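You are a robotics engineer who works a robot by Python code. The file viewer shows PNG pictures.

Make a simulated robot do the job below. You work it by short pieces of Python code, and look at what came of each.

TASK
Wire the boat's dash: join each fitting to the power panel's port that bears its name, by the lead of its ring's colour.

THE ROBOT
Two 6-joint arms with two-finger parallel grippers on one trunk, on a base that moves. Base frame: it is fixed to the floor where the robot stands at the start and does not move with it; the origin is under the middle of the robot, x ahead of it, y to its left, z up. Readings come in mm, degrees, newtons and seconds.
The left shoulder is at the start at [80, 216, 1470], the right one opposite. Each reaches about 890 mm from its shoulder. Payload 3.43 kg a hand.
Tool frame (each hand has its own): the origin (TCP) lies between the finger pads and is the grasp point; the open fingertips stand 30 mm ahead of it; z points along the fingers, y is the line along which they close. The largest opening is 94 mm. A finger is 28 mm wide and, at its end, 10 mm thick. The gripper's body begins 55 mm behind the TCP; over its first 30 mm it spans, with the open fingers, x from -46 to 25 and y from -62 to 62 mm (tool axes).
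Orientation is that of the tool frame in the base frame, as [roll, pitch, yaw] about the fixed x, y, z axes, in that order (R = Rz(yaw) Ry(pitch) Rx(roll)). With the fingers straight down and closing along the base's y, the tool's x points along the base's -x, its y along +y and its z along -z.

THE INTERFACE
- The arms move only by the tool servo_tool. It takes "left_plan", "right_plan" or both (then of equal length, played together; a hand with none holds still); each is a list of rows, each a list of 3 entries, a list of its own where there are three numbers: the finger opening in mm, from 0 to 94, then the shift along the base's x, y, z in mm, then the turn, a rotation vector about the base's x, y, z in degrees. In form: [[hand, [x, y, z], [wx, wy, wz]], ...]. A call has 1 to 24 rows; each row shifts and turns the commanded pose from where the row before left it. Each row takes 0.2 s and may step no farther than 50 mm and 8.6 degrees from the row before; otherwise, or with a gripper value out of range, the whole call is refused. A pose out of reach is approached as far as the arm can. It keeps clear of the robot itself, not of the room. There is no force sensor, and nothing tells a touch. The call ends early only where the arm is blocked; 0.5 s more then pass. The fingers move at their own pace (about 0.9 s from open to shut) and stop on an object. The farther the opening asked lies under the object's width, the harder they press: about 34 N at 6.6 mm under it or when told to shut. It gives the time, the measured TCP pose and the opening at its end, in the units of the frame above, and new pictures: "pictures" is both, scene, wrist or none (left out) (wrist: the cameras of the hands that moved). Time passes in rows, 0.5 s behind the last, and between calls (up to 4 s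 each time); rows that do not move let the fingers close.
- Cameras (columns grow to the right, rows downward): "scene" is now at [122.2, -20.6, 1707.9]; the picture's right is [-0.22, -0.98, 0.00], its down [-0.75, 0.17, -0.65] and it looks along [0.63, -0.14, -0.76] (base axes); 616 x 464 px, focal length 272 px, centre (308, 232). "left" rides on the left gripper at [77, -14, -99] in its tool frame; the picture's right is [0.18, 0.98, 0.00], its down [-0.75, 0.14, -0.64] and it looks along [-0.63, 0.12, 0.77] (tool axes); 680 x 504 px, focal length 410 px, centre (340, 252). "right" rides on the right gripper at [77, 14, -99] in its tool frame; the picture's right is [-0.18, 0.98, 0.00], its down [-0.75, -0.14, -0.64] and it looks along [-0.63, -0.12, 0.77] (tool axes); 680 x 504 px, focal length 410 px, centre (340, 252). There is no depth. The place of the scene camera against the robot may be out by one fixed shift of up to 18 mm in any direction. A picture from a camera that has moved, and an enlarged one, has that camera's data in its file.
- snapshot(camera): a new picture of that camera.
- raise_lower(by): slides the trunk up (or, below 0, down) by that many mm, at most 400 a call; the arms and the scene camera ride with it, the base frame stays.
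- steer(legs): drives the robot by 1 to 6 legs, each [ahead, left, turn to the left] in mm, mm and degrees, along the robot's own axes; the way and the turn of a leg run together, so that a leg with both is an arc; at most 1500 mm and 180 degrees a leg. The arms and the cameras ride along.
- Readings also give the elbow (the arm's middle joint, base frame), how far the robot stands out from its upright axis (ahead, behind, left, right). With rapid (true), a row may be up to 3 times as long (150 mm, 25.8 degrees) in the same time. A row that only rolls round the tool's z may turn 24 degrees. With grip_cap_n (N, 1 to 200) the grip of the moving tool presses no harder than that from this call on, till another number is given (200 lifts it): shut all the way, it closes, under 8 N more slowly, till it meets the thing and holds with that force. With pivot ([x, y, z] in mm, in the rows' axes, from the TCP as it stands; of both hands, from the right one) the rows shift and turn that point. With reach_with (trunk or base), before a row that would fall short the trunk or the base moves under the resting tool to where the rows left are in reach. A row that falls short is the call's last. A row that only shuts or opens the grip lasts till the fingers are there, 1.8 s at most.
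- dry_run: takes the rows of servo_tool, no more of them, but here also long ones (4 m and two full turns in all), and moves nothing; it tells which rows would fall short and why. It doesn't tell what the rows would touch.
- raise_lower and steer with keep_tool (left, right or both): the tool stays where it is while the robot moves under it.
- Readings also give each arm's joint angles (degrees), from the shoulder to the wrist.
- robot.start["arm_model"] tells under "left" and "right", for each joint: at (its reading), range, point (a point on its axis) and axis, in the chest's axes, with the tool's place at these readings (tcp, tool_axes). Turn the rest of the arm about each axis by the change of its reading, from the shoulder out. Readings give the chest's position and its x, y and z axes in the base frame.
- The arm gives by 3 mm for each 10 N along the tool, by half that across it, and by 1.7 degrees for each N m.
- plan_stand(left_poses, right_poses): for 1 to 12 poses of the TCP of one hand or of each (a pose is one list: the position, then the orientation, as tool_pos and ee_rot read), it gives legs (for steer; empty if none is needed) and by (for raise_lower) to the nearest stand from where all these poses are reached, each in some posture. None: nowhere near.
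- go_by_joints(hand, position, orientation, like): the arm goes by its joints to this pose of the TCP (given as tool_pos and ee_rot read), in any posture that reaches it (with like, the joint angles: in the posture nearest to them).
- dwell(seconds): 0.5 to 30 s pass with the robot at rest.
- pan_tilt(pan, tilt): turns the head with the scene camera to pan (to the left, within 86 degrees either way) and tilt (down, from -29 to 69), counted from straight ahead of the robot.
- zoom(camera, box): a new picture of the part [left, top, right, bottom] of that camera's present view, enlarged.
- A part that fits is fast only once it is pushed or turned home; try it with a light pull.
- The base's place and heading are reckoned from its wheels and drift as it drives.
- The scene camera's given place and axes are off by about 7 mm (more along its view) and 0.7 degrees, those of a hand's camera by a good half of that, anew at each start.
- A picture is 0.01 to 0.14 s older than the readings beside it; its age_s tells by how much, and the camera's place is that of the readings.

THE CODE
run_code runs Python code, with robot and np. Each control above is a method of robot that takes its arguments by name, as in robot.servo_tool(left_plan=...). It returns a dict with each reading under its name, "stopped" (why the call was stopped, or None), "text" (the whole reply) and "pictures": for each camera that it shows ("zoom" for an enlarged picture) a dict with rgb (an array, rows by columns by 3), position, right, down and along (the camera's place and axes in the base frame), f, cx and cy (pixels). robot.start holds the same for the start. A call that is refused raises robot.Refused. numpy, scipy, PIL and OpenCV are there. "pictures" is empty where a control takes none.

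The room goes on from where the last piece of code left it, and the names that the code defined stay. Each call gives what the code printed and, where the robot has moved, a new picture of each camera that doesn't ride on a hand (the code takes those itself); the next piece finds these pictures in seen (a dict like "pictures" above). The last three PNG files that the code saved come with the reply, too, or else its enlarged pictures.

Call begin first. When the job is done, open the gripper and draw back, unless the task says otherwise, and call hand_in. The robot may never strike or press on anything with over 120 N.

Request:
begin()

```text
The code runs in /workdir/runs/start0.
t: 0.0
left_tool_pos: [530.9, 29.0, 999.4]
left_ee_rot: [-180.0, 0.0, -180.0]
left_finger_gap: 93.8
left_joint angles: [-22.5, 22.5, 0.0, 84.2, 0.0, -106.7, 22.5]
left_elbow: [241.4, 148.4, 1149.8]
right_tool_pos: [383.1, -443.4, 999.5]
right_ee_rot: [-179.9, 0.1, 179.9]
right_finger_gap: 93.9
right_joint angles: [36.8, 5.7, 0.0, 107.8, 0.1, -113.4, -36.7]
right_elbow: [136.7, -261.8, 1112.6]
trunk travel left (down, up): [-801.0, 39.0]
robot x, y, heading: [2.0, -1.6, 0.2]
stands out: [581.0, 332.0, 307.0, 505.0]
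chest position: [1.3, 0.1, 1467.8]
chest axes: [[1.0, 0.0, -0.0002], [0.0, 1.0, 0.0001], [0.0002, -0.0001, 1.0]]
head pan, tilt: [-12.6, 49.8]
at 0 s; pictures: scene
```

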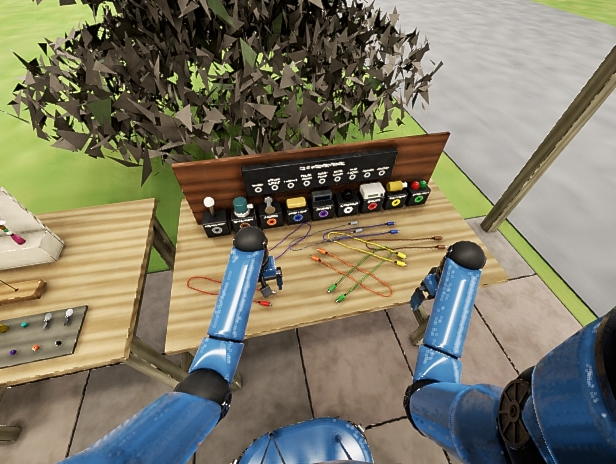

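```python
print(robot.start.keys())
print(robot.start['arm_model'])
p=robot.start['pictures']['scene']
print({k:v for k,v in p.items() if k!='rgb'})
robot.zoom(camera='scene', box=[190,130,330,240])
robot.zoom(camera='scene', box=[310,130,450,240])
robot.zoom(camera='scene', box=[170,180,460,340])
```

```text
dict_keys(['stopped', 'text', 't', 'left_tool_pos', 'left_ee_rot', 'left_finger_gap', 'left_joint angles', 'left_elbow', 'right_tool_pos', 'right_ee_rot', 'right_finger_gap', 'right_joint angles', 'right_elbow', 'trunk travel left (down, up)', 'robot x, y, heading', 'stands out', 'chest position', 'chest axes', 'head pan, tilt', 'pictures', 'arm_model'])
{'left': {'at': [-22.48, 22.54, 0.0, 84.19, 0.0, -106.72, 22.48], 'range': [[-107.0, 107.0], [-66.0, 124.0], [0.0, 0.0], [2.0, 147.0], [-164.0, 164.0], [-115.0, 115.0], [-172.0, 172.0]], 'point': [[79.7, 215.8, 102.1], [79.7, 215.8, 0.2], [118.2, 199.8, -100.2], [239.7, 149.5, -320.3], [339.5, 108.2, -326.5], [530.6, 29.2, -264.3], [530.6, 29.2, -334.3]], 'axis': [[-0.0002, 0.0001, 1.0], [-0.3824, -0.924, 0.0], [0.0, 0.0, 0.0], [-0.3824, -0.924, 0.0], [-0.8849, 0.3662, -0.288], [-0.3824, -0.924, 0.0], [-0.0002, 0.0, 1.0]], 'slides': [False, False, False, False, False, False, False], 'tcp': [530.6, 29.2, -469.3], 'tool_axes': [[-1.0, 0.0, -0.0002], [0.0, 1.0, 0.0], [0.0002, 0.0, -1.0]]}, 'right': {'at': [36.77, 5.7, 0.0, 107.79, 0.05, -113.41, -36.68], 'range': [[-107.0, 107.0], [-66.0, 124.0], [0.0, 0.0], [2.0, 147.0], [-164.0, 164.0], [-115.0, 115.0], [-172.0, 172.0]], 'point': [[79.7, -215.5, 102.1], [79.7, -215.5, 0.2], [88.4, -222.0, -107.9], [138.1, -259.1, -356.7], [224.6, -323.7, -350.1], [383.2, -442.3, -264.0], [383.3, -442.3, -334.0]], 'axis': [[0.0002, -0.0001, -1.0], [-0.5986, -0.8011, -0.0001], [0.0, 0.0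, 0.0], [-0.5986, -0.8011, -0.0001], [0.7346, -0.549, 0.3987], [-0.5983, -0.8013, -0.0009], [0.0017, -0.0002, -1.0]], 'slides': [False, False, False, False, False, False, False], 'tcp': [383.6, -442.3, -469.0], 'tool_axes': [[-1.0, 0.0013, -0.0017], [0.0013, 1.0, -0.0002], [0.0017, -0.0002, -1.0]]}}
{'position': array([ 122.2,  -20.6, 1707.9]), 'right': array([-0.2177, -0.976 ,  0.    ]), 'down': array([-0.7456,  0.1663, -0.6453]), 'along': array([ 0.6298, -0.1404, -0.764 ]), 'f': 271.6, 'cx': 308.0, 'cy': 232.0, 'age_s': 0.101}
at 0 s; pictures: 002_zoom.png, 003_zoom.png, 004_zoom.png
```

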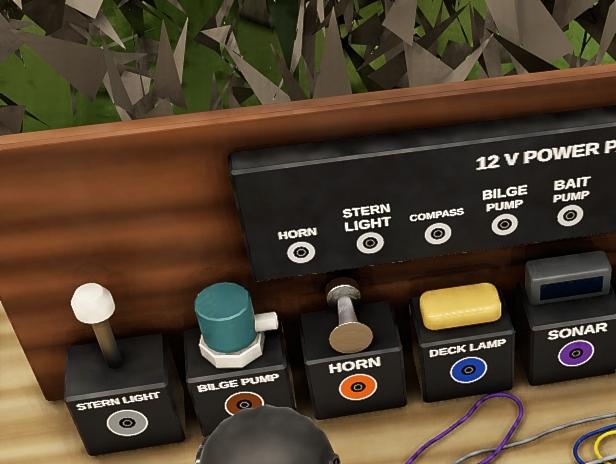

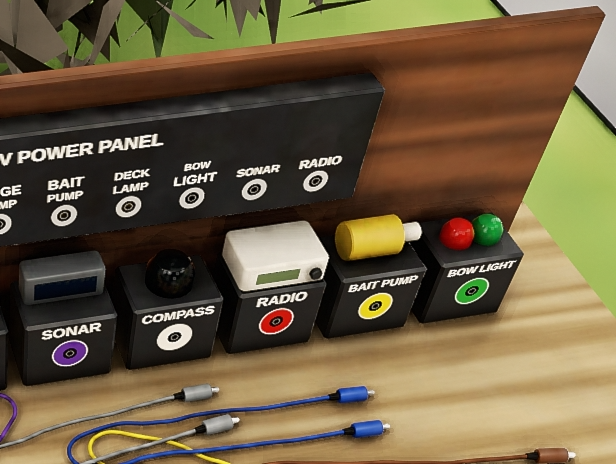

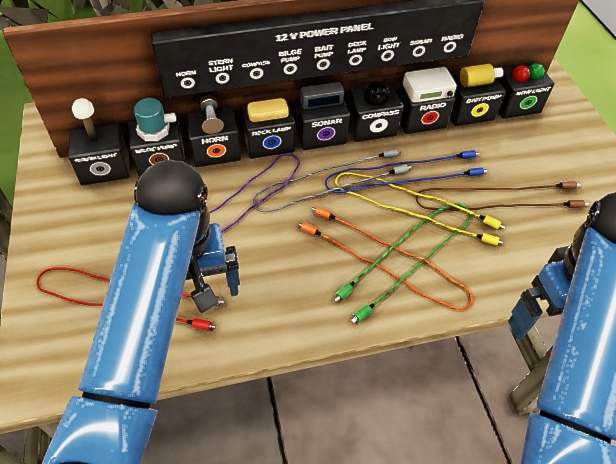

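```python
from PIL import Image
import cv2, json
from scipy.spatial.transform import Rotation as Rot
def save(p,name):
    Image.fromarray(p['rgb'].astype(np.uint8)).save(name)
a=robot.snapshot(camera='left'); print(a['text'])
b=robot.snapshot(camera='right')
L0=a['pictures']['left']; R0=b['pictures']['right']
print({k:v for k,v in L0.items() if k!='rgb'})
save(L0,'l.png'); save(R0,'r.png')
```

```text
taken
{'position': array([ 454.1,   14.1, 1100.6]), 'right': array([-1.851e-01,  9.827e-01, -1.000e-04]), 'down': array([0.7537, 0.1421, 0.6417]), 'along': array([ 0.6306,  0.1187, -0.767 ]), 'f': 410.5, 'cx': 340.0, 'cy': 252.0, 'age_s': 0.115}
at 0 s; pictures: l.png, r.png
```

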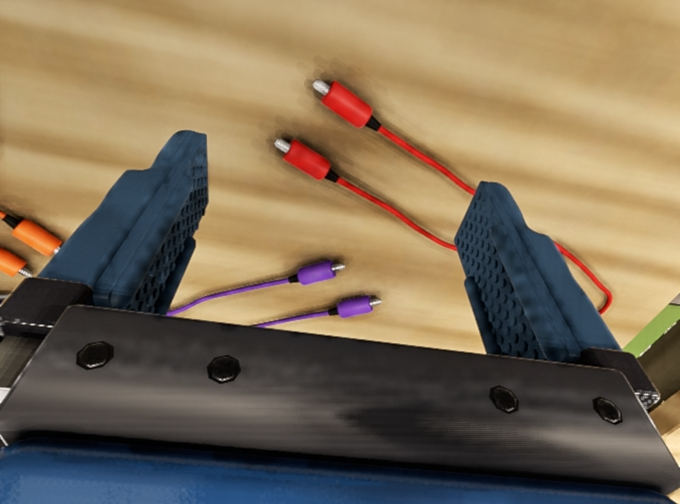

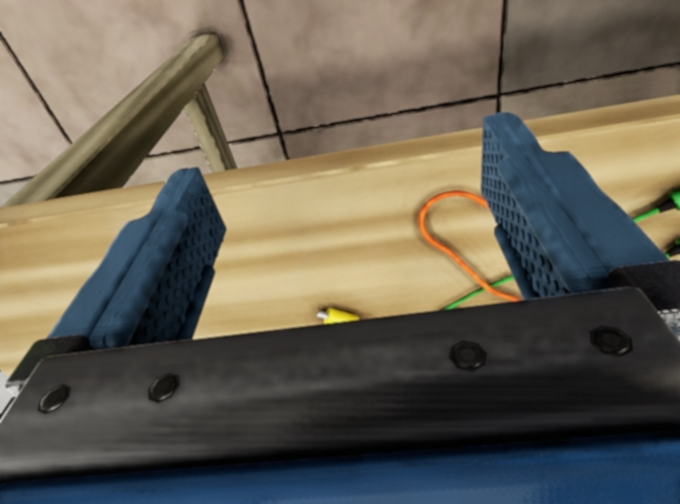

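```python
import time
S={'last':robot.start}
def upd(r):
    if 'left_tool_pos' in r: S['last']=r
    return r
def pose(h):
    r=S['last']
    return np.array(r[h+'_tool_pos'],float), Rot.from_euler('xyz',r[h+'_ee_rot'],degrees=True).as_matrix()
def eul(R): return Rot.from_matrix(R).as_euler('xyz',degrees=True)
G={'left':94,'right':94}
def rows_to(p0,R0,p1,R1,g,step=40,astep=8.0,nmin=1):
    d=np.array(p1,float)-p0
    w=Rot.from_matrix(R1@R0.T).as_rotvec(degrees=True)
    n=int(max(nmin,np.ceil(np.linalg.norm(d)/step),np.ceil(np.linalg.norm(w)/astep)))
    return [[g,(d/n).tolist(),(w/n).tolist()] for _ in range(n)]
def play(h,rows,pictures=None,**kw):
    r=None
    for i in range(0,len(rows),24):
        k=dict(kw); k[h+'_plan']=rows[i:i+24]
        if pictures and i+24>=len(rows): k['pictures']=pictures
        r=upd(robot.servo_tool(**k))
        if r['stopped']:
            print('STOPPED',r['stopped']); break
    G[h]=rows[-1][0]
    return r
def move(h,p=None,R=None,g=None,step=40,astep=8.0,pictures=None,**kw):
    p0,R0=pose(h)
    if p is None: p=p0
    if R is None: R=R0
    if g is None: g=G[h]
    r=play(h,rows_to(p0,R0,p,R,g,step,astep),pictures,**kw)
    return r
def show(h):
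    r=S['last']; print(h,r[h+'_tool_pos'],r[h+'_ee_rot'],'gap',r[h+'_finger_gap'],'J',r[h+'_joint angles'],'t',r['t'])
def ray(p,u,v):
    d=np.array(p['along'])+np.array(p['right'])*(u-p['cx'])/p['f']+np.array(p['down'])*(v-p['cy'])/p['f']
    return np.array(p['position'],float),d/np.linalg.norm(d)
def proj(p,X):
    d=np.array(X,float)-p['position']; z=d@p['along']
    return np.stack([p['cx']+p['f']*(d@p['right'])/z,p['cy']+p['f']*(d@p['down'])/z],-1)
def tri(rays):
    A=np.zeros((3,3));b=np.zeros(3)
    for o,d in rays:
        M=np.eye(3)-np.outer(d,d);A+=M;b+=M@o
    X=np.linalg.solve(A,b)
    return X,[round(float(np.linalg.norm(np.cross(X-o,d))),2) for o,d in rays]
def onz(p,u,v,z):
    o,d=ray(p,u,v); return o+d*(z-o[2])/d[2]
np.set_printoptions(precision=2,suppress=True,linewidth=160)
r=move('left',[430,430,1050],pictures='both'); print(r['text'])
robot.zoom(camera='scene', box=[170,180,460,340])
robot.zoom(camera='scene', box=[170,200,330,320])
robot.zoom(camera='scene', box=[300,200,460,320])
```

```text
t: 1.6
left_tool_pos: [488.9, 201.5, 1018.5]
left_ee_rot: [-180.0, 0.0, -180.0]
left_finger_gap: 93.8
left_joint angles: [-1.9, 11.0, 0.0, 104.4, 0.0, -115.4, 1.9]
left_elbow: [186.4, 211.1, 1123.1]
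left hand out of reach, approached as far as the arm can: row 5 (row 5: joint 5 at its end (1 is at the shoulder); short by 10.0 mm and 0.0 degrees)
right_tool_pos: [383.5, -443.9, 999.0]
right_ee_rot: [-179.9, 0.1, 179.9]
right_finger_gap: 93.9
right_joint angles: [36.8, 5.7, 0.0, 107.7, 0.0, -113.4, -36.7]
right_elbow: [136.7, -261.8, 1112.6]
left joints allow a turn about the tool's z of: [170.0, -170.0]
trunk travel left (down, up): [-801.0, 39.0]
robot x, y, heading: [2.0, -1.6, 0.2]
stands out: [534.0, 332.0, 304.0, 505.0]
chest position: [0.8, -0.5, 1468.7]
chest axes: [[1.0, 0.0, -0.0004], [0.0, 1.0, 0.0005], [0.0004, -0.0005, 1.0]]
head pan, tilt: [-12.6, 49.8]
at 2 s; pictures: scene, 008_zoom.png, 009_zoom.png, 010_zoom.png
```

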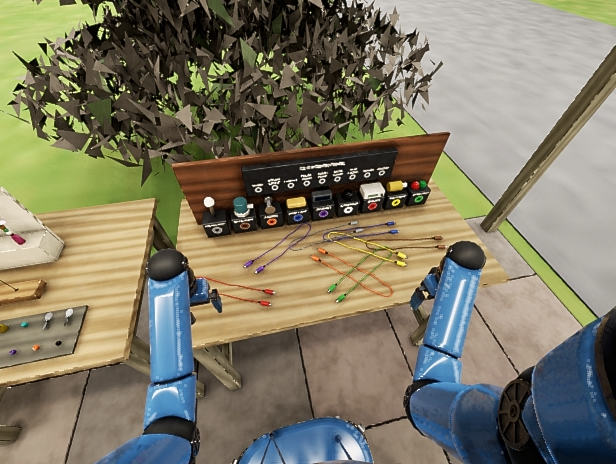

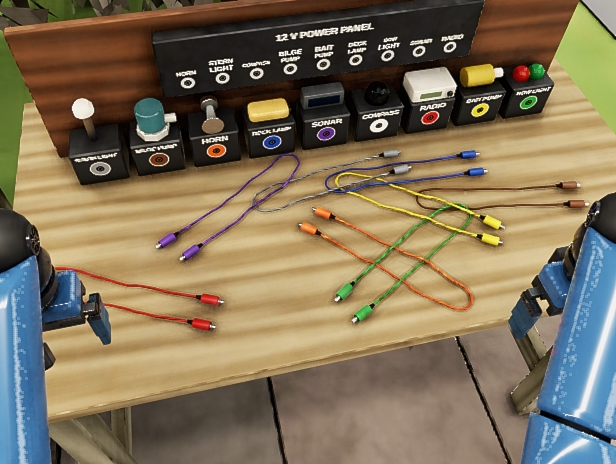

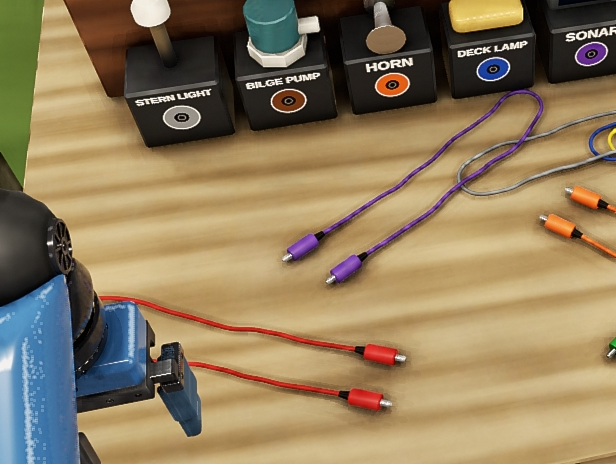

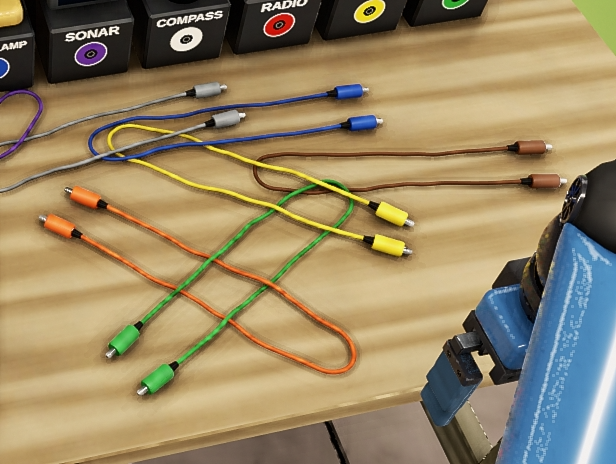

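```python
SC0=seen['scene']
r=move('right',[420,-620,1010]); show('right')
robot.zoom(camera='scene', box=[380,160,540,320])
robot.zoom(camera='scene', box=[0,180,200,400])
robot.zoom(camera='scene', box=[320,175,400,235])
```

```text
right [421.5, -618.1, 1012.8] [180.0, 0.0, 179.9] gap 93.9 J [49.8, 29.7, 0.0, 75.0, 0.1, -104.8, -49.7] t 3.2
at 3 s; pictures: scene, 013_zoom.png, 014_zoom.png, 015_zoom.png
```

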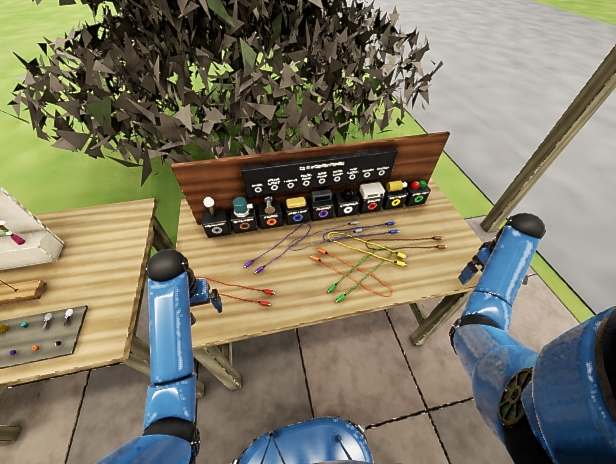

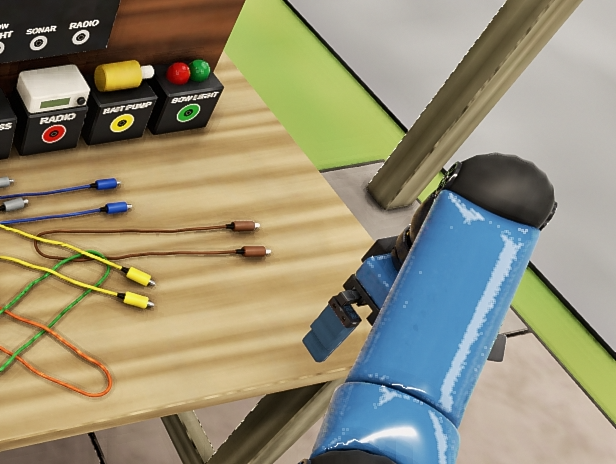

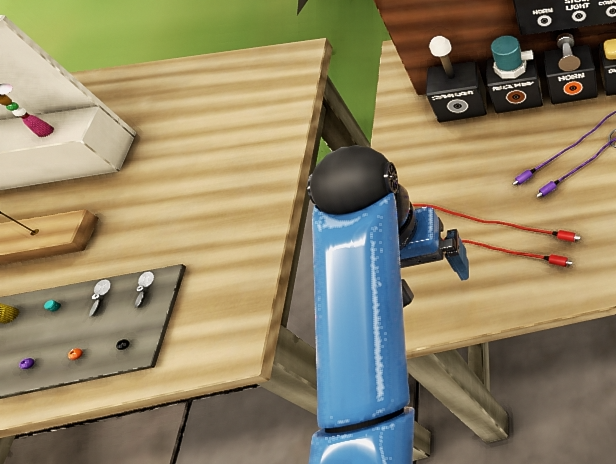

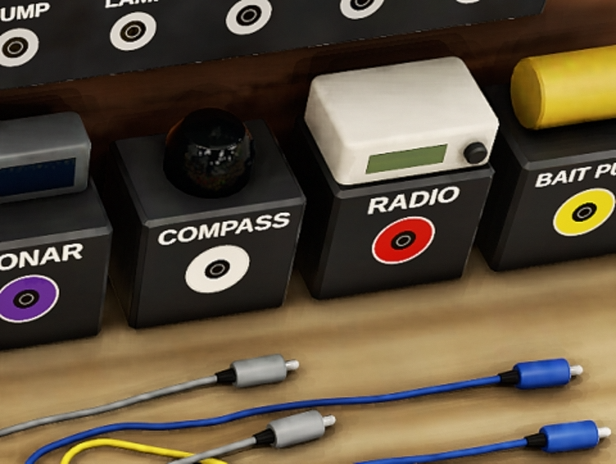

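```python
ims=[]
for pan,tilt in [(50,45),(-65,45),(0,69)]:
    r=upd(robot.pan_tilt(pan=pan,tilt=tilt))
    save(r['pictures']['scene'],f'pt{pan}.png')
r=upd(robot.pan_tilt(pan=-12.6,tilt=49.8))
```

```text
at 10 s; pictures: scene, pt50.png, pt-65.png, pt0.png
```

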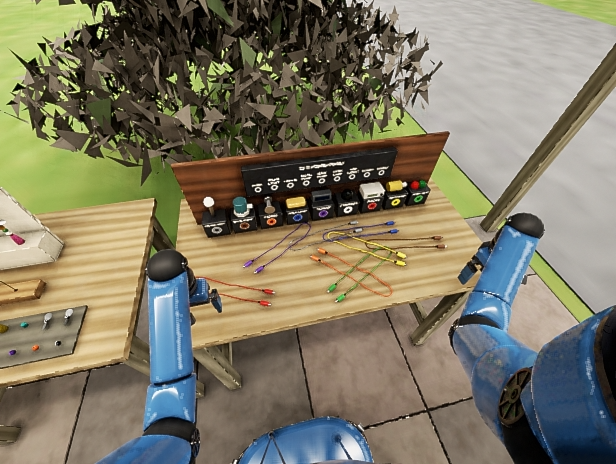

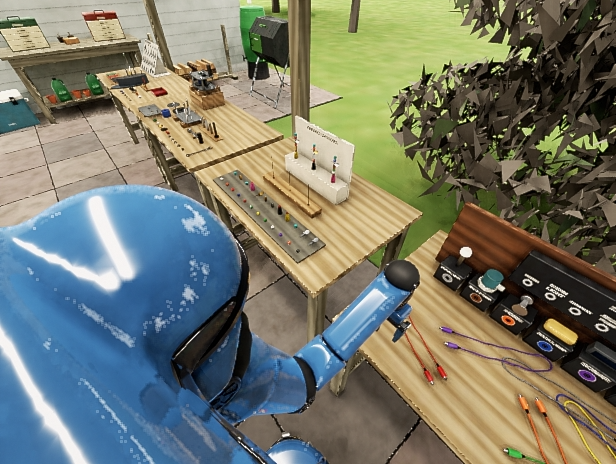

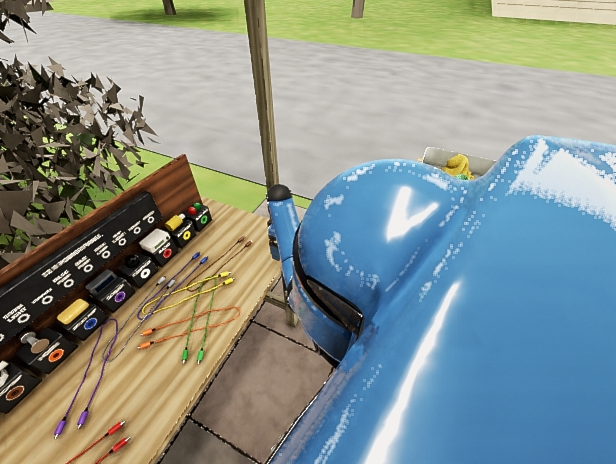

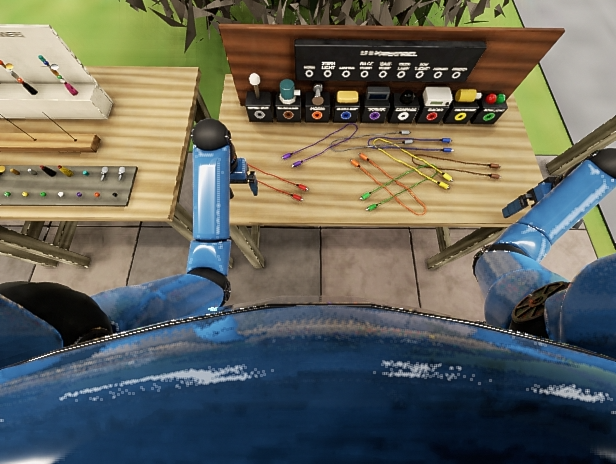

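```python
X,e=tri([ray(L0,348,104),ray(SC0,170+365*160/616,200+400*160/616)]);print(X,e)
X,e=tri([ray(L0,309,159),ray(SC0,170+378*160/616,200+354*160/616)]);print(X,e)
X,e=tri([ray(L0,316,271),ray(SC0,170+347*160/616,200+268*160/616)]);print(X,e)
X,e=tri([ray(L0,355,305),ray(SC0,170+302*160/616,200+247*160/616)]);print(X,e)
z=X[2]
for n,(u,v) in dict(tl=(167,355),tr=(504,283),box0=(207,238),box0r=(231,235),box8=(408,205),box8r=(425,203)).items(): print(n,onz(SC0,u,v,z-7))
```

```text
[523.46  30.3  905.23] [0.76, 0.76]
[535.61  14.05 949.07] [3.27, 3.27]
[704.78  37.32 827.55] [1.91, 1.91]
[728.58  77.46 841.43] [2.46, 2.46]
tl [457.35 344.29 834.43]
tr [ 450.4  -823.3   834.43]
box0 [901.45 232.92 834.43]
box0r [896.15 135.5  834.43]
box8 [ 900.36 -664.98  834.43]
box8r [ 895.43 -747.61  834.43]
at 10 s; pictures: none, as the robot has not moved
```

```python
AM=robot.start['arm_model']
def fk(h,q,chest=None):
    m=AM[h]; R=np.eye(3); t=np.zeros(3); pts=[]
    for i in range(7):
        a=np.array(m['axis'][i],float); p=np.array(m['point'][i],float)
        pts.append(R@p+t)
        if np.linalg.norm(a)<0.5: continue
        Ri=Rot.from_rotvec(a/np.linalg.norm(a)*np.radians(q[i]-m['at'][i])).as_matrix()
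        t=t+R@(p-Ri@p); R=R@Ri
    P=R@np.array(m['tcp'])+t; Rt=R@np.array(m['tool_axes']).T
    if chest is None: chest=(np.array(S['last']['chest position']),np.array(S['last']['chest axes']).T)
    c,C=chest
    return c+C@P, C@Rt, [c+C@p for p in pts]
for h in ['left','right']:
    P,R,_=fk(h,S['last'][h+'_joint angles']); print(P,eul(R)); show(h)
r=move('left',[430,560,1010]); show('left')
r=upd(robot.pan_tilt(pan=-5,tilt=49.8))
robot.zoom(camera='scene', box=[150,130,330,370])
robot.zoom(camera='scene', box=[330,130,560,340])
```

```text
[ 488.56  202.37 1018.4 ] [-179.9     0.38  179.96]
left [487.4, 202.9, 1018.7] [-179.9, 0.4, 180.0] gap 93.8 J [-1.8, 10.7, 0.0, 104.8, 0.1, -115.1, 1.8] t 10.3
[ 422.09 -618.6  1012.28] [179.93   0.06 179.92]
right [421.9, -618.0, 1012.4] [-179.9, 0.1, 179.9] gap 93.9 J [49.8, 29.6, 0.0, 75.1, 0.1, -104.7, -49.7] t 10.3
left [429.2, 560.5, 1009.5] [-179.8, 0.4, 180.0] gap 93.8 J [44.7, 23.1, 0.0, 85.1, 0.5, -108.0, -44.6] t 12.8
at 14 s; pictures: scene, 024_zoom.png, 025_zoom.png
```

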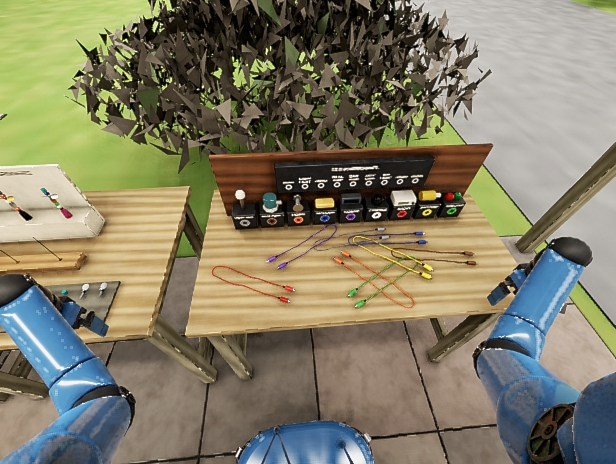

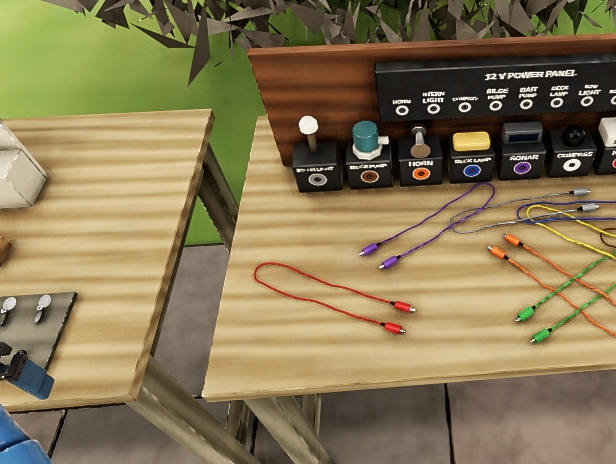

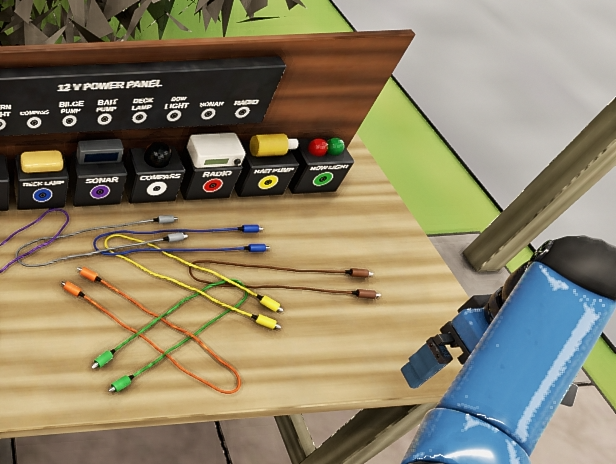

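```python
SC1=seen['scene']
def mosaic(ims,cols,name):
    h=max(i.shape[0] for i in ims); w=max(i.shape[1] for i in ims)
    rows=(len(ims)+cols-1)//cols
    M=np.zeros((rows*h,cols*w,3),np.uint8)
    for k,i in enumerate(ims):
        M[(k//cols)*h:(k//cols)*h+i.shape[0],(k%cols)*w:(k%cols)*w+i.shape[1]]=i
    Image.fromarray(M).save(name)
def Z(cam,box):
    r=robot.zoom(camera=cam,box=[int(round(b)) for b in box]); return r['pictures']['zoom']
ims=[]
r=upd(robot.pan_tilt(pan=55,tilt=28)); ims.append(r['pictures']['scene']['rgb'])
ims.append(Z('scene',[180,200,420,380])['rgb'])
ims.append(Z('scene',[110,140,310,290])['rgb'])
ims.append(Z('scene',[0,100,200,250])['rgb'])
mosaic(ims,2,'m1.png')
ims=[]
for pan,tilt in [(86,15),(-86,15),(-45,20),(0,10)]:
    r=upd(robot.pan_tilt(pan=pan,tilt=tilt)); ims.append(r['pictures']['scene']['rgb'])
mosaic(ims,2,'m2.png')
r=upd(robot.pan_tilt(pan=-5,tilt=49.8))
```

```text
at 24 s; pictures: scene, m1.png, m2.png
```

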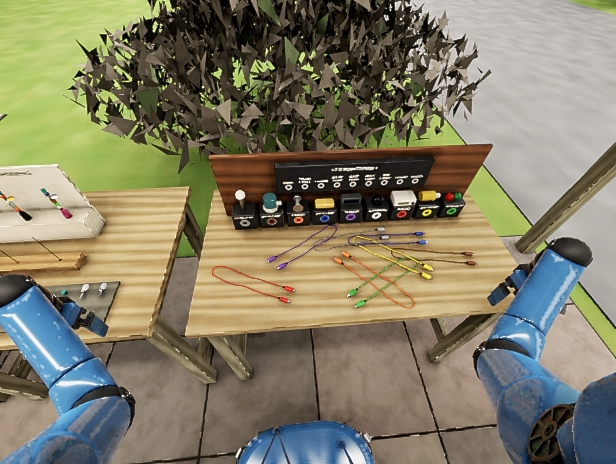

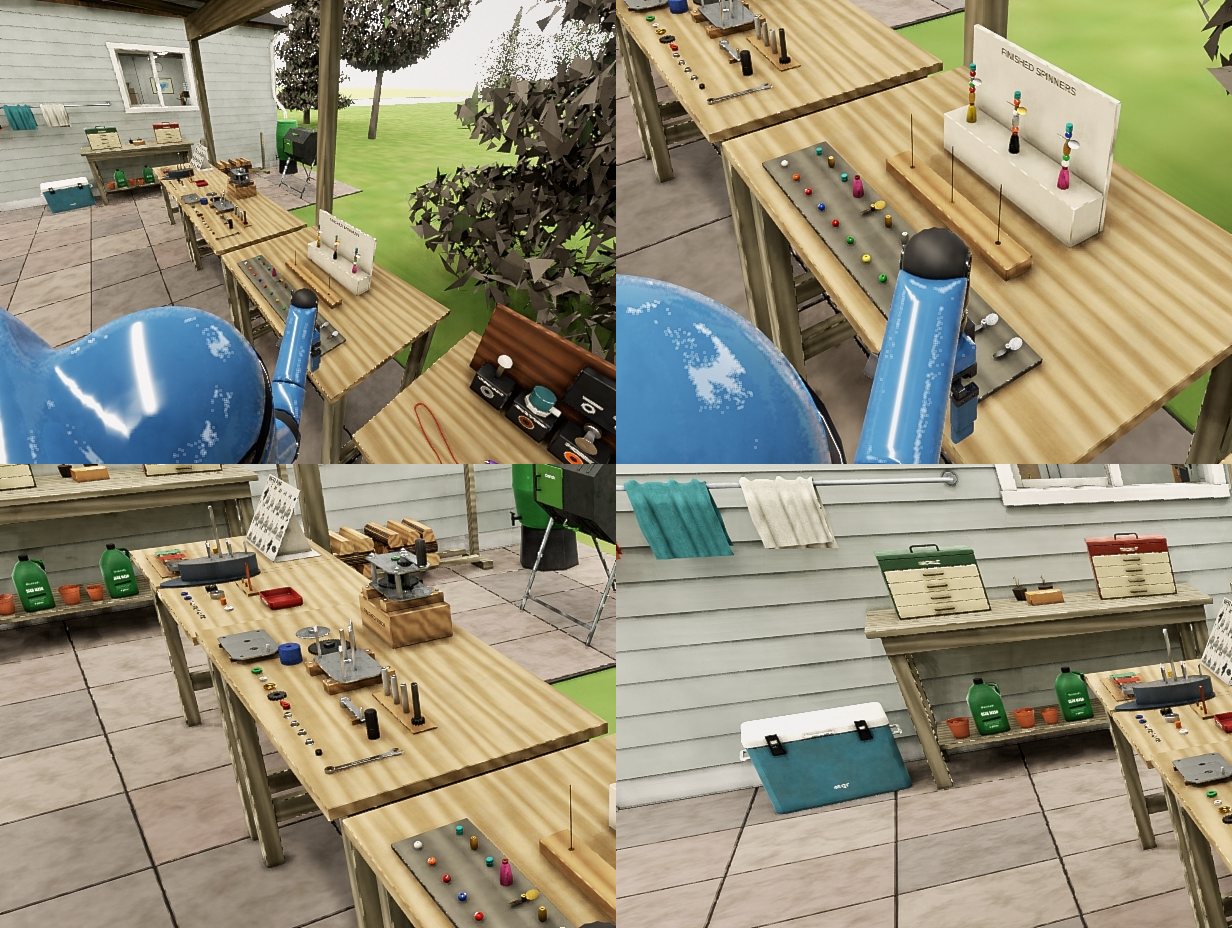

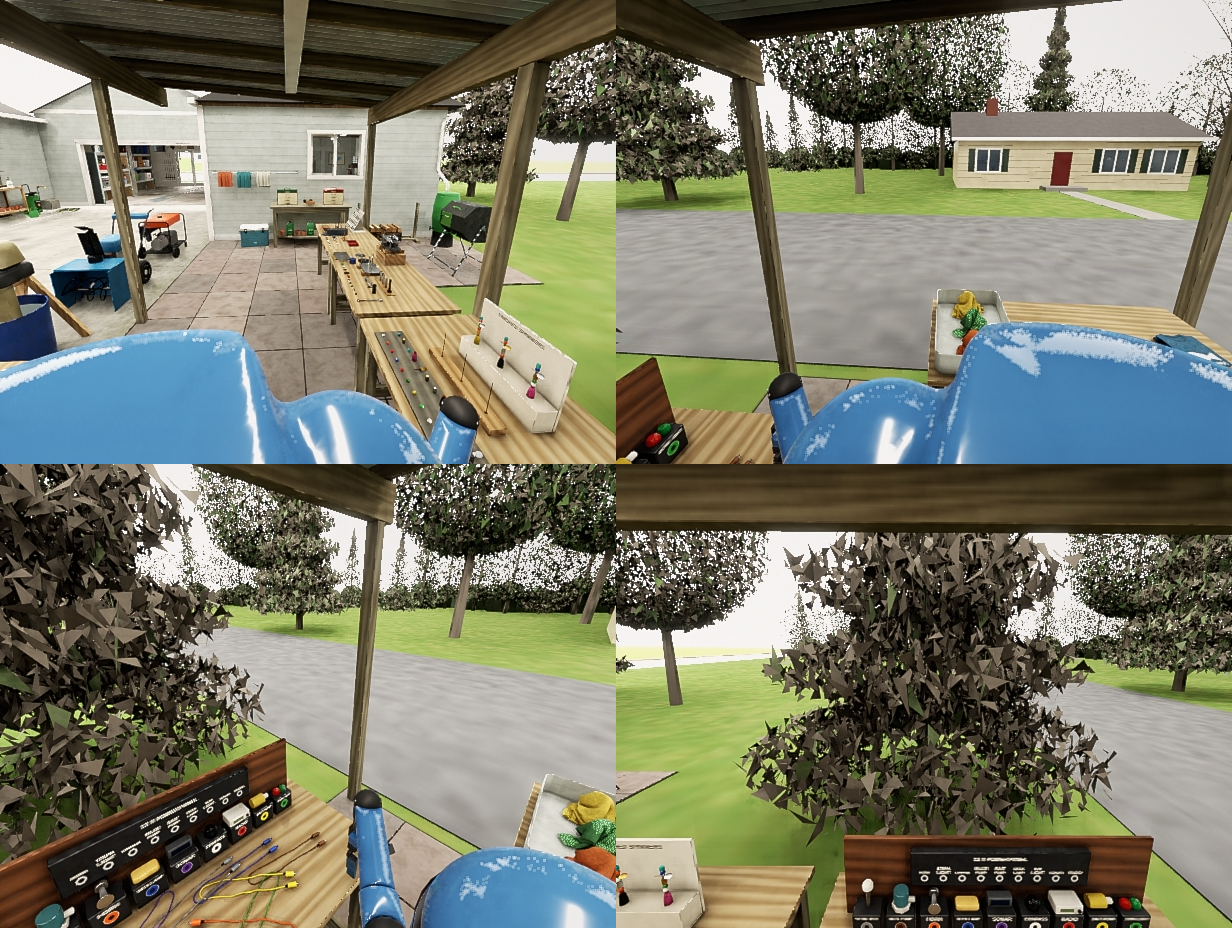

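```python
from scipy.optimize import least_squares
def toolR(az,th,flip=False,roll=0):
    # az: azimuth of forward dir; th: tilt forward from vertical; flip: camera ahead/above
    R=np.diag([1.,-1,-1]) if flip else np.diag([-1.,1,-1])
    return Rot.from_euler('z',az,degrees=True).as_matrix()@Rot.from_euler('x',roll,degrees=True).as_matrix()@Rot.from_euler('y',-th,degrees=True).as_matrix()@R
def fk_fast(h):
    m=AM[h]; ax=[np.array(a,float)/max(np.linalg.norm(a),1e-9) for a in m['axis']]; pt=[np.array(p,float) for p in m['point']]
    K=[np.array([[0,-a[2],a[1]],[a[2],0,-a[0]],[-a[1],a[0],0]]) for a in ax]; K2=[k@k for k in K]; at=np.array(m['at']); tcp=np.array(m['tcp']); TA=np.array(m['tool_axes']).T
    def f(q):
        R=np.eye(3); t=np.zeros(3); A=[];P=[]
        for i in (0,1,3,4,5,6):
            A.append(R@ax[i]); P.append(R@pt[i]+t)
            a=np.radians(q[i]-at[i]); Ri=np.eye(3)+np.sin(a)*K[i]+(1-np.cos(a))*K2[i]
            t=t+R@(pt[i]-Ri@pt[i]); R=R@Ri
        return R@tcp+t,R@TA,np.array(A),np.array(P)
    return f
FK={h:fk_fast(h) for h in AM}
IDX=[0,1,3,4,5,6]
def ik(h,p,R,q0,chest=None,it=40):
    if chest is None: c,C=np.array(S['last']['chest position']),np.array(S['last']['chest axes']).T
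    else: c,C=np.array(chest,float),np.eye(3)
    p=C.T@(np.array(p,float)-c); R=C.T@R; q=np.array(q0,float)
    for k in range(it):
        P,Rt,A,Pt=FK[h](q)
        e=np.r_[(p-P)/300,Rot.from_matrix(R@Rt.T).as_rotvec()]
        if np.linalg.norm(e)<1e-4: return q,True
        J=np.r_[np.cross(A,P-Pt).T/300,A.T]
        dq=J.T@np.linalg.solve(J@J.T+1e-4*np.eye(6),e)
        dq*=min(1,0.4/np.abs(dq).max()); q[IDX]+=np.degrees(dq)
    return q,False
def margin(h,q):
    r=np.array(AM[h]['range']); return min(min(q[i]-r[i,0],r[i,1]-q[i]) for i in IDX)
def iks(h,p,R,chest=None):
    out=[]
    for q0 in ([0,30,0,80,0,-70,0],[0,30,0,80,0,-70,150],[0,30,0,80,0,-70,-150],[0,30,0,80,130,70,0],[0,30,0,80,-130,70,0]):
        q,ok=ik(h,p,R,q0,chest)
        if ok:
            for i in (4,6): q[i]=(q[i]+180)%360-180
            if not any(np.abs(q-o).max()<1 for o in out): out.append(q)
    return out
for h in ['right']:
  for chest in ([130,-260,1370],):
    for y in (185,0,-150,-260,-370,-476,-590,-705):
        for z in (890,1040):
            s=iks(h,[860,y,z],toolR(0,45,True),chest)
            print(y,z,[ (np.round(q).astype(int).tolist(),round(margin(h,q))) for q in s])
```

```text
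185 890 []
185 1040 []
0 890 []
0 1040 []
-150 890 []
-150 1040 [([-33, 45, 0, 59, -25, -66, -145], 27), ([-33, 45, 0, 59, 155, 66, 35], 9)]
-260 890 [([-23, 34, 0, 52, -23, -46, -147], 25), ([-23, 34, 0, 52, 157, 46, 33], 7)]
-260 1040 [([-23, 36, 0, 77, -17, -71, -157], 15), ([-23, 36, 0, 77, 163, 71, 23], 1)]
-370 890 [([-12, 27, 0, 64, -11, -48, -164], 8), ([-12, 27, 0, 64, 169, 48, 16], -5)]
-370 1040 [([-12, 30, 0, 86, -9, -72, -169], 3), ([-12, 30, 0, 86, 171, 72, 11], -7)]
-476 890 [([0, 25, 0, 68, 0, -48, 180], -8), ([0, 25, 0, 68, -180, 48, 0], -16)]
-476 1040 [([0, 29, 0, 89, 0, -73, 180], -8), ([0, 29, 0, 89, -180, 73, 0], -16)]
-590 890 [([13, 27, 0, 64, 12, -48, 163], 9), ([13, 27, 0, 64, -168, 48, -17], -4)]
-590 1040 [([13, 31, 0, 86, 9, -72, 168], 4), ([13, 31, 0, 86, -171, 72, -12], -7)]
-705 890 [([24, 36, 0, 50, 24, -46, 145], 27), ([24, 36, 0, 50, -156, 46, -35], 8)]
-705 1040 [([24, 37, 0, 75, 18, -70, 156], 16), ([24, 37, 0, 75, -162, 70, -24], 2)]
at 24 s; pictures: none, as the robot has not moved
```

```python
def move2(pl,Rl,pr,Rr,step=40,astep=8,pictures=None):
    (p0,R0),(p1,R1)=pose('left'),pose('right')
    n=max(len(rows_to(p0,R0,pl,Rl,0,step,astep)),len(rows_to(p1,R1,pr,Rr,0,step,astep)))
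    a=rows_to(p0,R0,pl,Rl,G['left'],step,astep,n); b=rows_to(p1,R1,pr,Rr,G['right'],step,astep,n)
    for i in range(0,n,24):
        k={'pictures':pictures} if pictures else {}
        r=upd(robot.servo_tool(left_plan=a[i:i+24],right_plan=b[i:i+24],**k))
    return r
r=move2([560,420,1150],toolR(0,50),[560,-420,1150],toolR(0,50))
r=move2([520,230,1170],toolR(0,50),[520,-230,1170],toolR(0,50))
print(r['text'])
r=upd(robot.steer(legs=[[0,-260,0]])); print(r['text'])
```

```text
t: 27.9
left_tool_pos: [519.7, 231.2, 1170.5]
left_ee_rot: [179.8, 49.9, 180.0]
left_finger_gap: 93.8
left_joint angles: [3.0, -0.9, 0.0, 135.5, 2.2, -84.7, -2.1]
left_elbow: [110.9, 216.5, 1106.8]
right_tool_pos: [519.5, -229.2, 1170.7]
right_ee_rot: [-179.8, 50.1, -179.9]
right_finger_gap: 93.9
right_joint angles: [2.6, -1.1, 0.0, 135.6, 2.0, -84.6, -2.0]
right_elbow: [110.7, -217.8, 1106.5]
left joints allow a turn about the tool's z of: [170.0, -170.0]
right joints allow a turn about the tool's z of: [170.0, -170.0]
trunk travel left (down, up): [-801.0, 39.0]
robot x, y, heading: [2.0, -1.6, 0.2]
stands out: [552.0, 332.0, 305.0, 304.0]
chest position: [1.6, -0.1, 1469.2]
chest axes: [[1.0, 0.0, -0.0004], [0.0, 1.0, 0.0], [0.0004, 0.0, 1.0]]
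head pan, tilt: [-5.1, 49.8]
t: 30.6
left_tool_pos: [519.9, -37.4, 1171.4]
left_ee_rot: [179.8, 49.9, 179.9]
left_finger_gap: 93.8
left_joint angles: [3.1, -0.9, 0.0, 135.5, 2.3, -84.7, -2.2]
left_elbow: [111.5, -50.0, 1106.8]
right_tool_pos: [519.2, -497.7, 1171.1]
right_ee_rot: [-179.9, 50.1, -179.9]
right_finger_gap: 93.9
right_joint angles: [2.7, -1.0, 0.0, 135.6, 2.2, -84.6, -2.1]
right_elbow: [109.1, -486.1, 1107.5]
trunk travel left (down, up): [-801.0, 39.0]
robot x, y, heading: [-1.0, -268.4, -0.2]
stands out: [552.0, 332.0, 349.0, 349.0]
chest position: [-1.5, -268.1, 1470.5]
chest axes: [[1.0, -0.0006, -0.0002], [0.0006, 1.0, 0.0008], [0.0002, -0.0008, 1.0]]
head pan, tilt: [-5.1, 49.8]
at 31 s; pictures: scene
```

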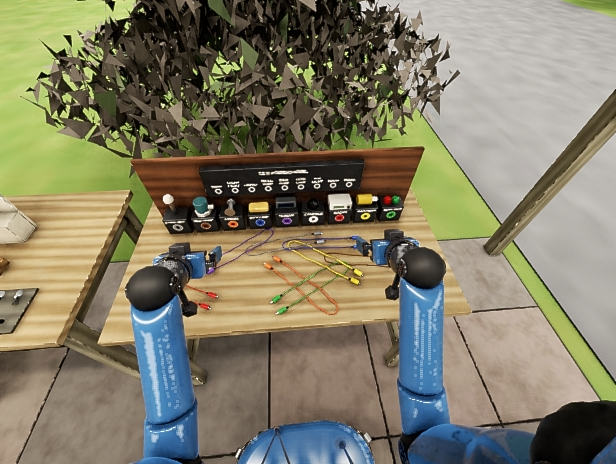

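```python
SC2=seen['scene']
r=upd(robot.steer(legs=[[-450,0,0]])); print(r['stopped'],r['robot x, y, heading'])
r=upd(robot.raise_lower(by=-400)); r=upd(robot.raise_lower(by=-200))
r=upd(robot.pan_tilt(pan=0,tilt=25))
p=r['pictures']['scene']; SCLOW=p
ims=[p['rgb'],Z('scene',[150,200,470,440])['rgb'],Z('scene',[180,130,320,235])['rgb'],Z('scene',[300,130,440,235])['rgb']]
mosaic(ims,2,'m1.png')
```

```text
None [-465.3, -265.6, -0.4]
at 43 s; pictures: scene, m1.png
```

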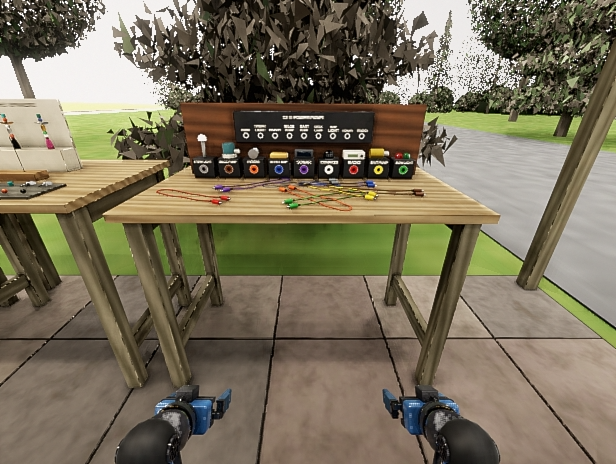

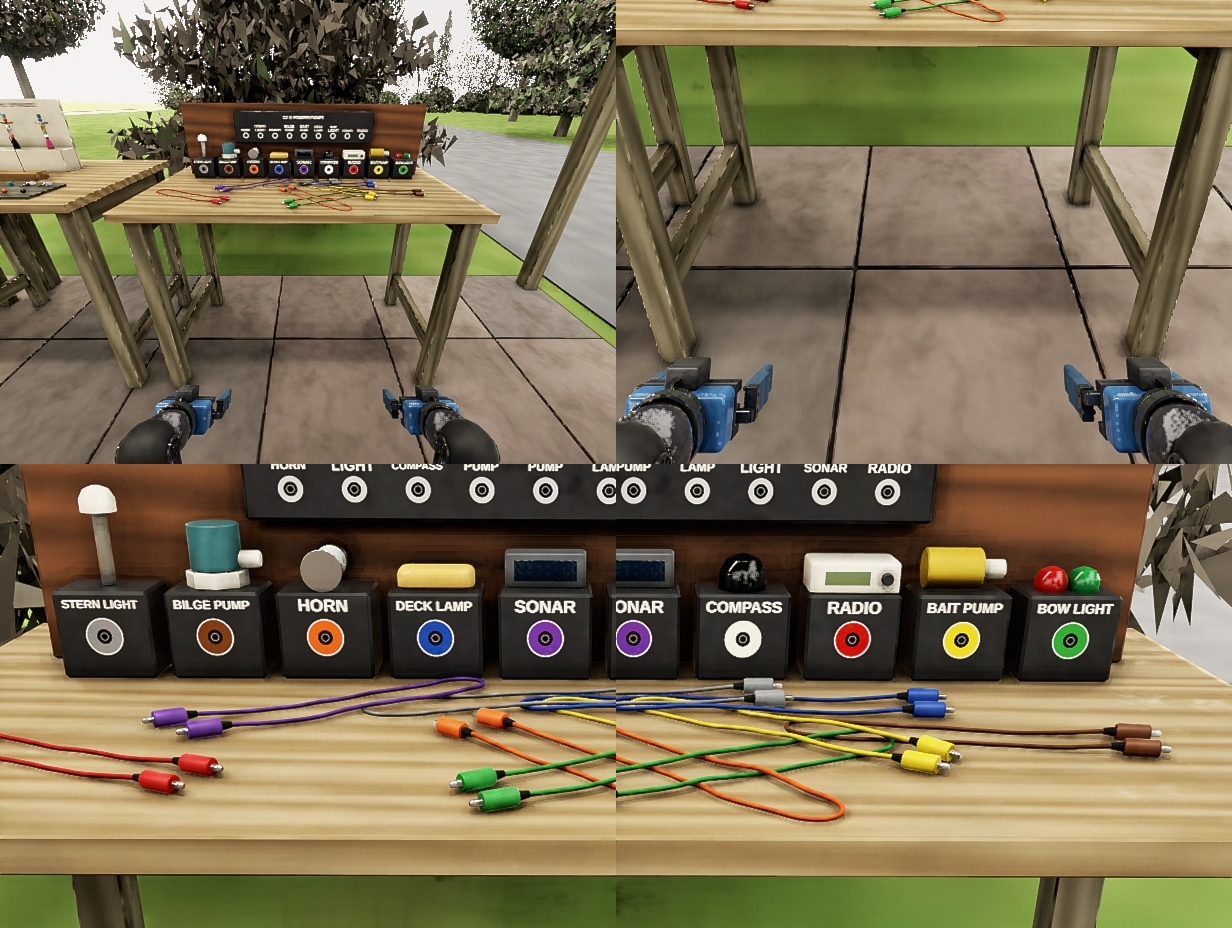

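```python
r=upd(robot.raise_lower(by=400)); r=upd(robot.raise_lower(by=150))
show('left')
r=upd(robot.pan_tilt(pan=0,tilt=50))
r=upd(robot.steer(legs=[[580,0,0.4]])); print(r['text'])
def snap(h):
    p=robot.snapshot(camera=h)['pictures'][h]
    if h!='scene':
        p['tp'],p['tR']=pose(h); p['hand']=h
    return p
a=snap('left'); b=snap('right'); mosaic([a['rgb'],b['rgb']],2,'m1.png')
```

```text
left [57.3, -38.2, 1119.9] [179.9, 49.9, 179.8] gap 93.8 J [3.1, -1.0, 0.0, 135.3, 2.3, -84.5, -2.2] t 50.5
t: 57.3
left_tool_pos: [650.9, -42.5, 1120.3]
left_ee_rot: [179.9, 50.0, 179.6]
left_finger_gap: 93.8
left_joint angles: [3.1, -0.9, 0.0, 135.4, 2.3, -84.7, -2.2]
left_elbow: [243.3, -56.6, 1057.5]
right_tool_pos: [647.6, -504.1, 1120.9]
right_ee_rot: [-179.9, 50.1, 179.9]
right_finger_gap: 93.9
right_joint angles: [2.7, -1.1, 0.0, 135.7, 2.2, -84.6, -2.1]
right_elbow: [239.1, -488.9, 1052.6]
trunk travel left (down, up): [-751.0, 89.0]
robot x, y, heading: [130.8, -274.7, -0.3]
stands out: [552.0, 409.0, 351.0, 351.0]
chest position: [129.3, -270.8, 1419.7]
chest axes: [[1.0, -0.0061, 0.0006], [0.0061, 1.0, 0.0], [-0.0006, 0.0, 1.0]]
head pan, tilt: [0.0, 50.0]
at 57 s; pictures: scene, m1.png
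```

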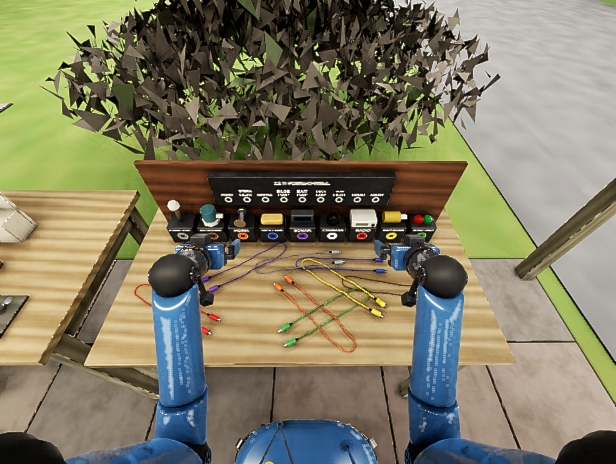

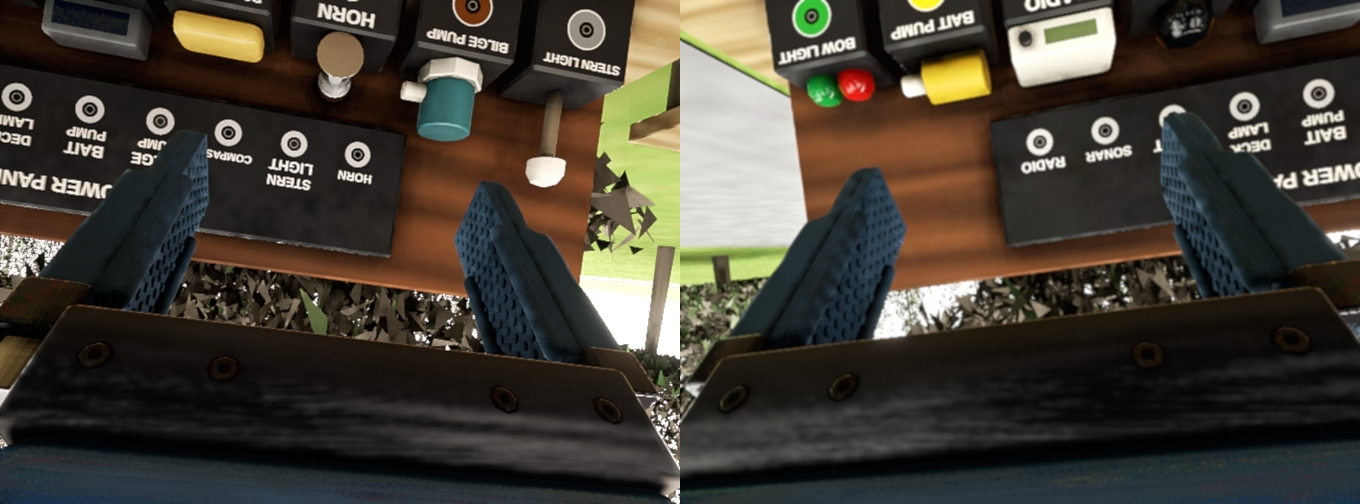

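```python
SC3=seen['scene']
V=[a,b]
r=move2([690,-42,1010],toolR(0,50),[690,-504,1010],toolR(0,50))
a=snap('left'); b=snap('right'); V+=[a,b]
z1=Z('left',[430,30,560,130]); z2=Z('left',[220,240,350,340])
mosaic([a['rgb'],b['rgb'],z1['rgb'],z2['rgb']],2,'m1.png')
print(tri([ray(V[0],586,29),ray(SC3,183,235)]))
print(tri([ray(V[0],357,155),ray(SC3,228,200)]))
print(tri([ray(V[1],812-680,16),ray(SC3,419,236)]))
print(tri([ray(V[1],1039-680,142),ray(SC3,375,200)]))
print({k:v for k,v in z1.items() if k!='rgb'})
```

```text
(array([900.33, 194.92, 872.16]), [2.67, 2.67])
(array([ 928.03,   -5.64, 1024.66]), [0.44, 0.44])
(array([ 888.46, -692.83,  874.28]), [4.63, 4.63])
(array([ 932.2 , -503.53, 1017.79]), [0.78, 0.78])
{'position': array([ 565.7,  -57. , 1017.7]), 'right': array([-0.12,  0.98, -0.14]), 'down': array([-0.01,  0.14,  0.99]), 'along': array([ 0.99,  0.12, -0.01]), 'f': 2069.0, 'cx': -441.2, 'cy': 1118.9, 'age_s': 0.111}
at 59 s; pictures: scene, m1.png
```

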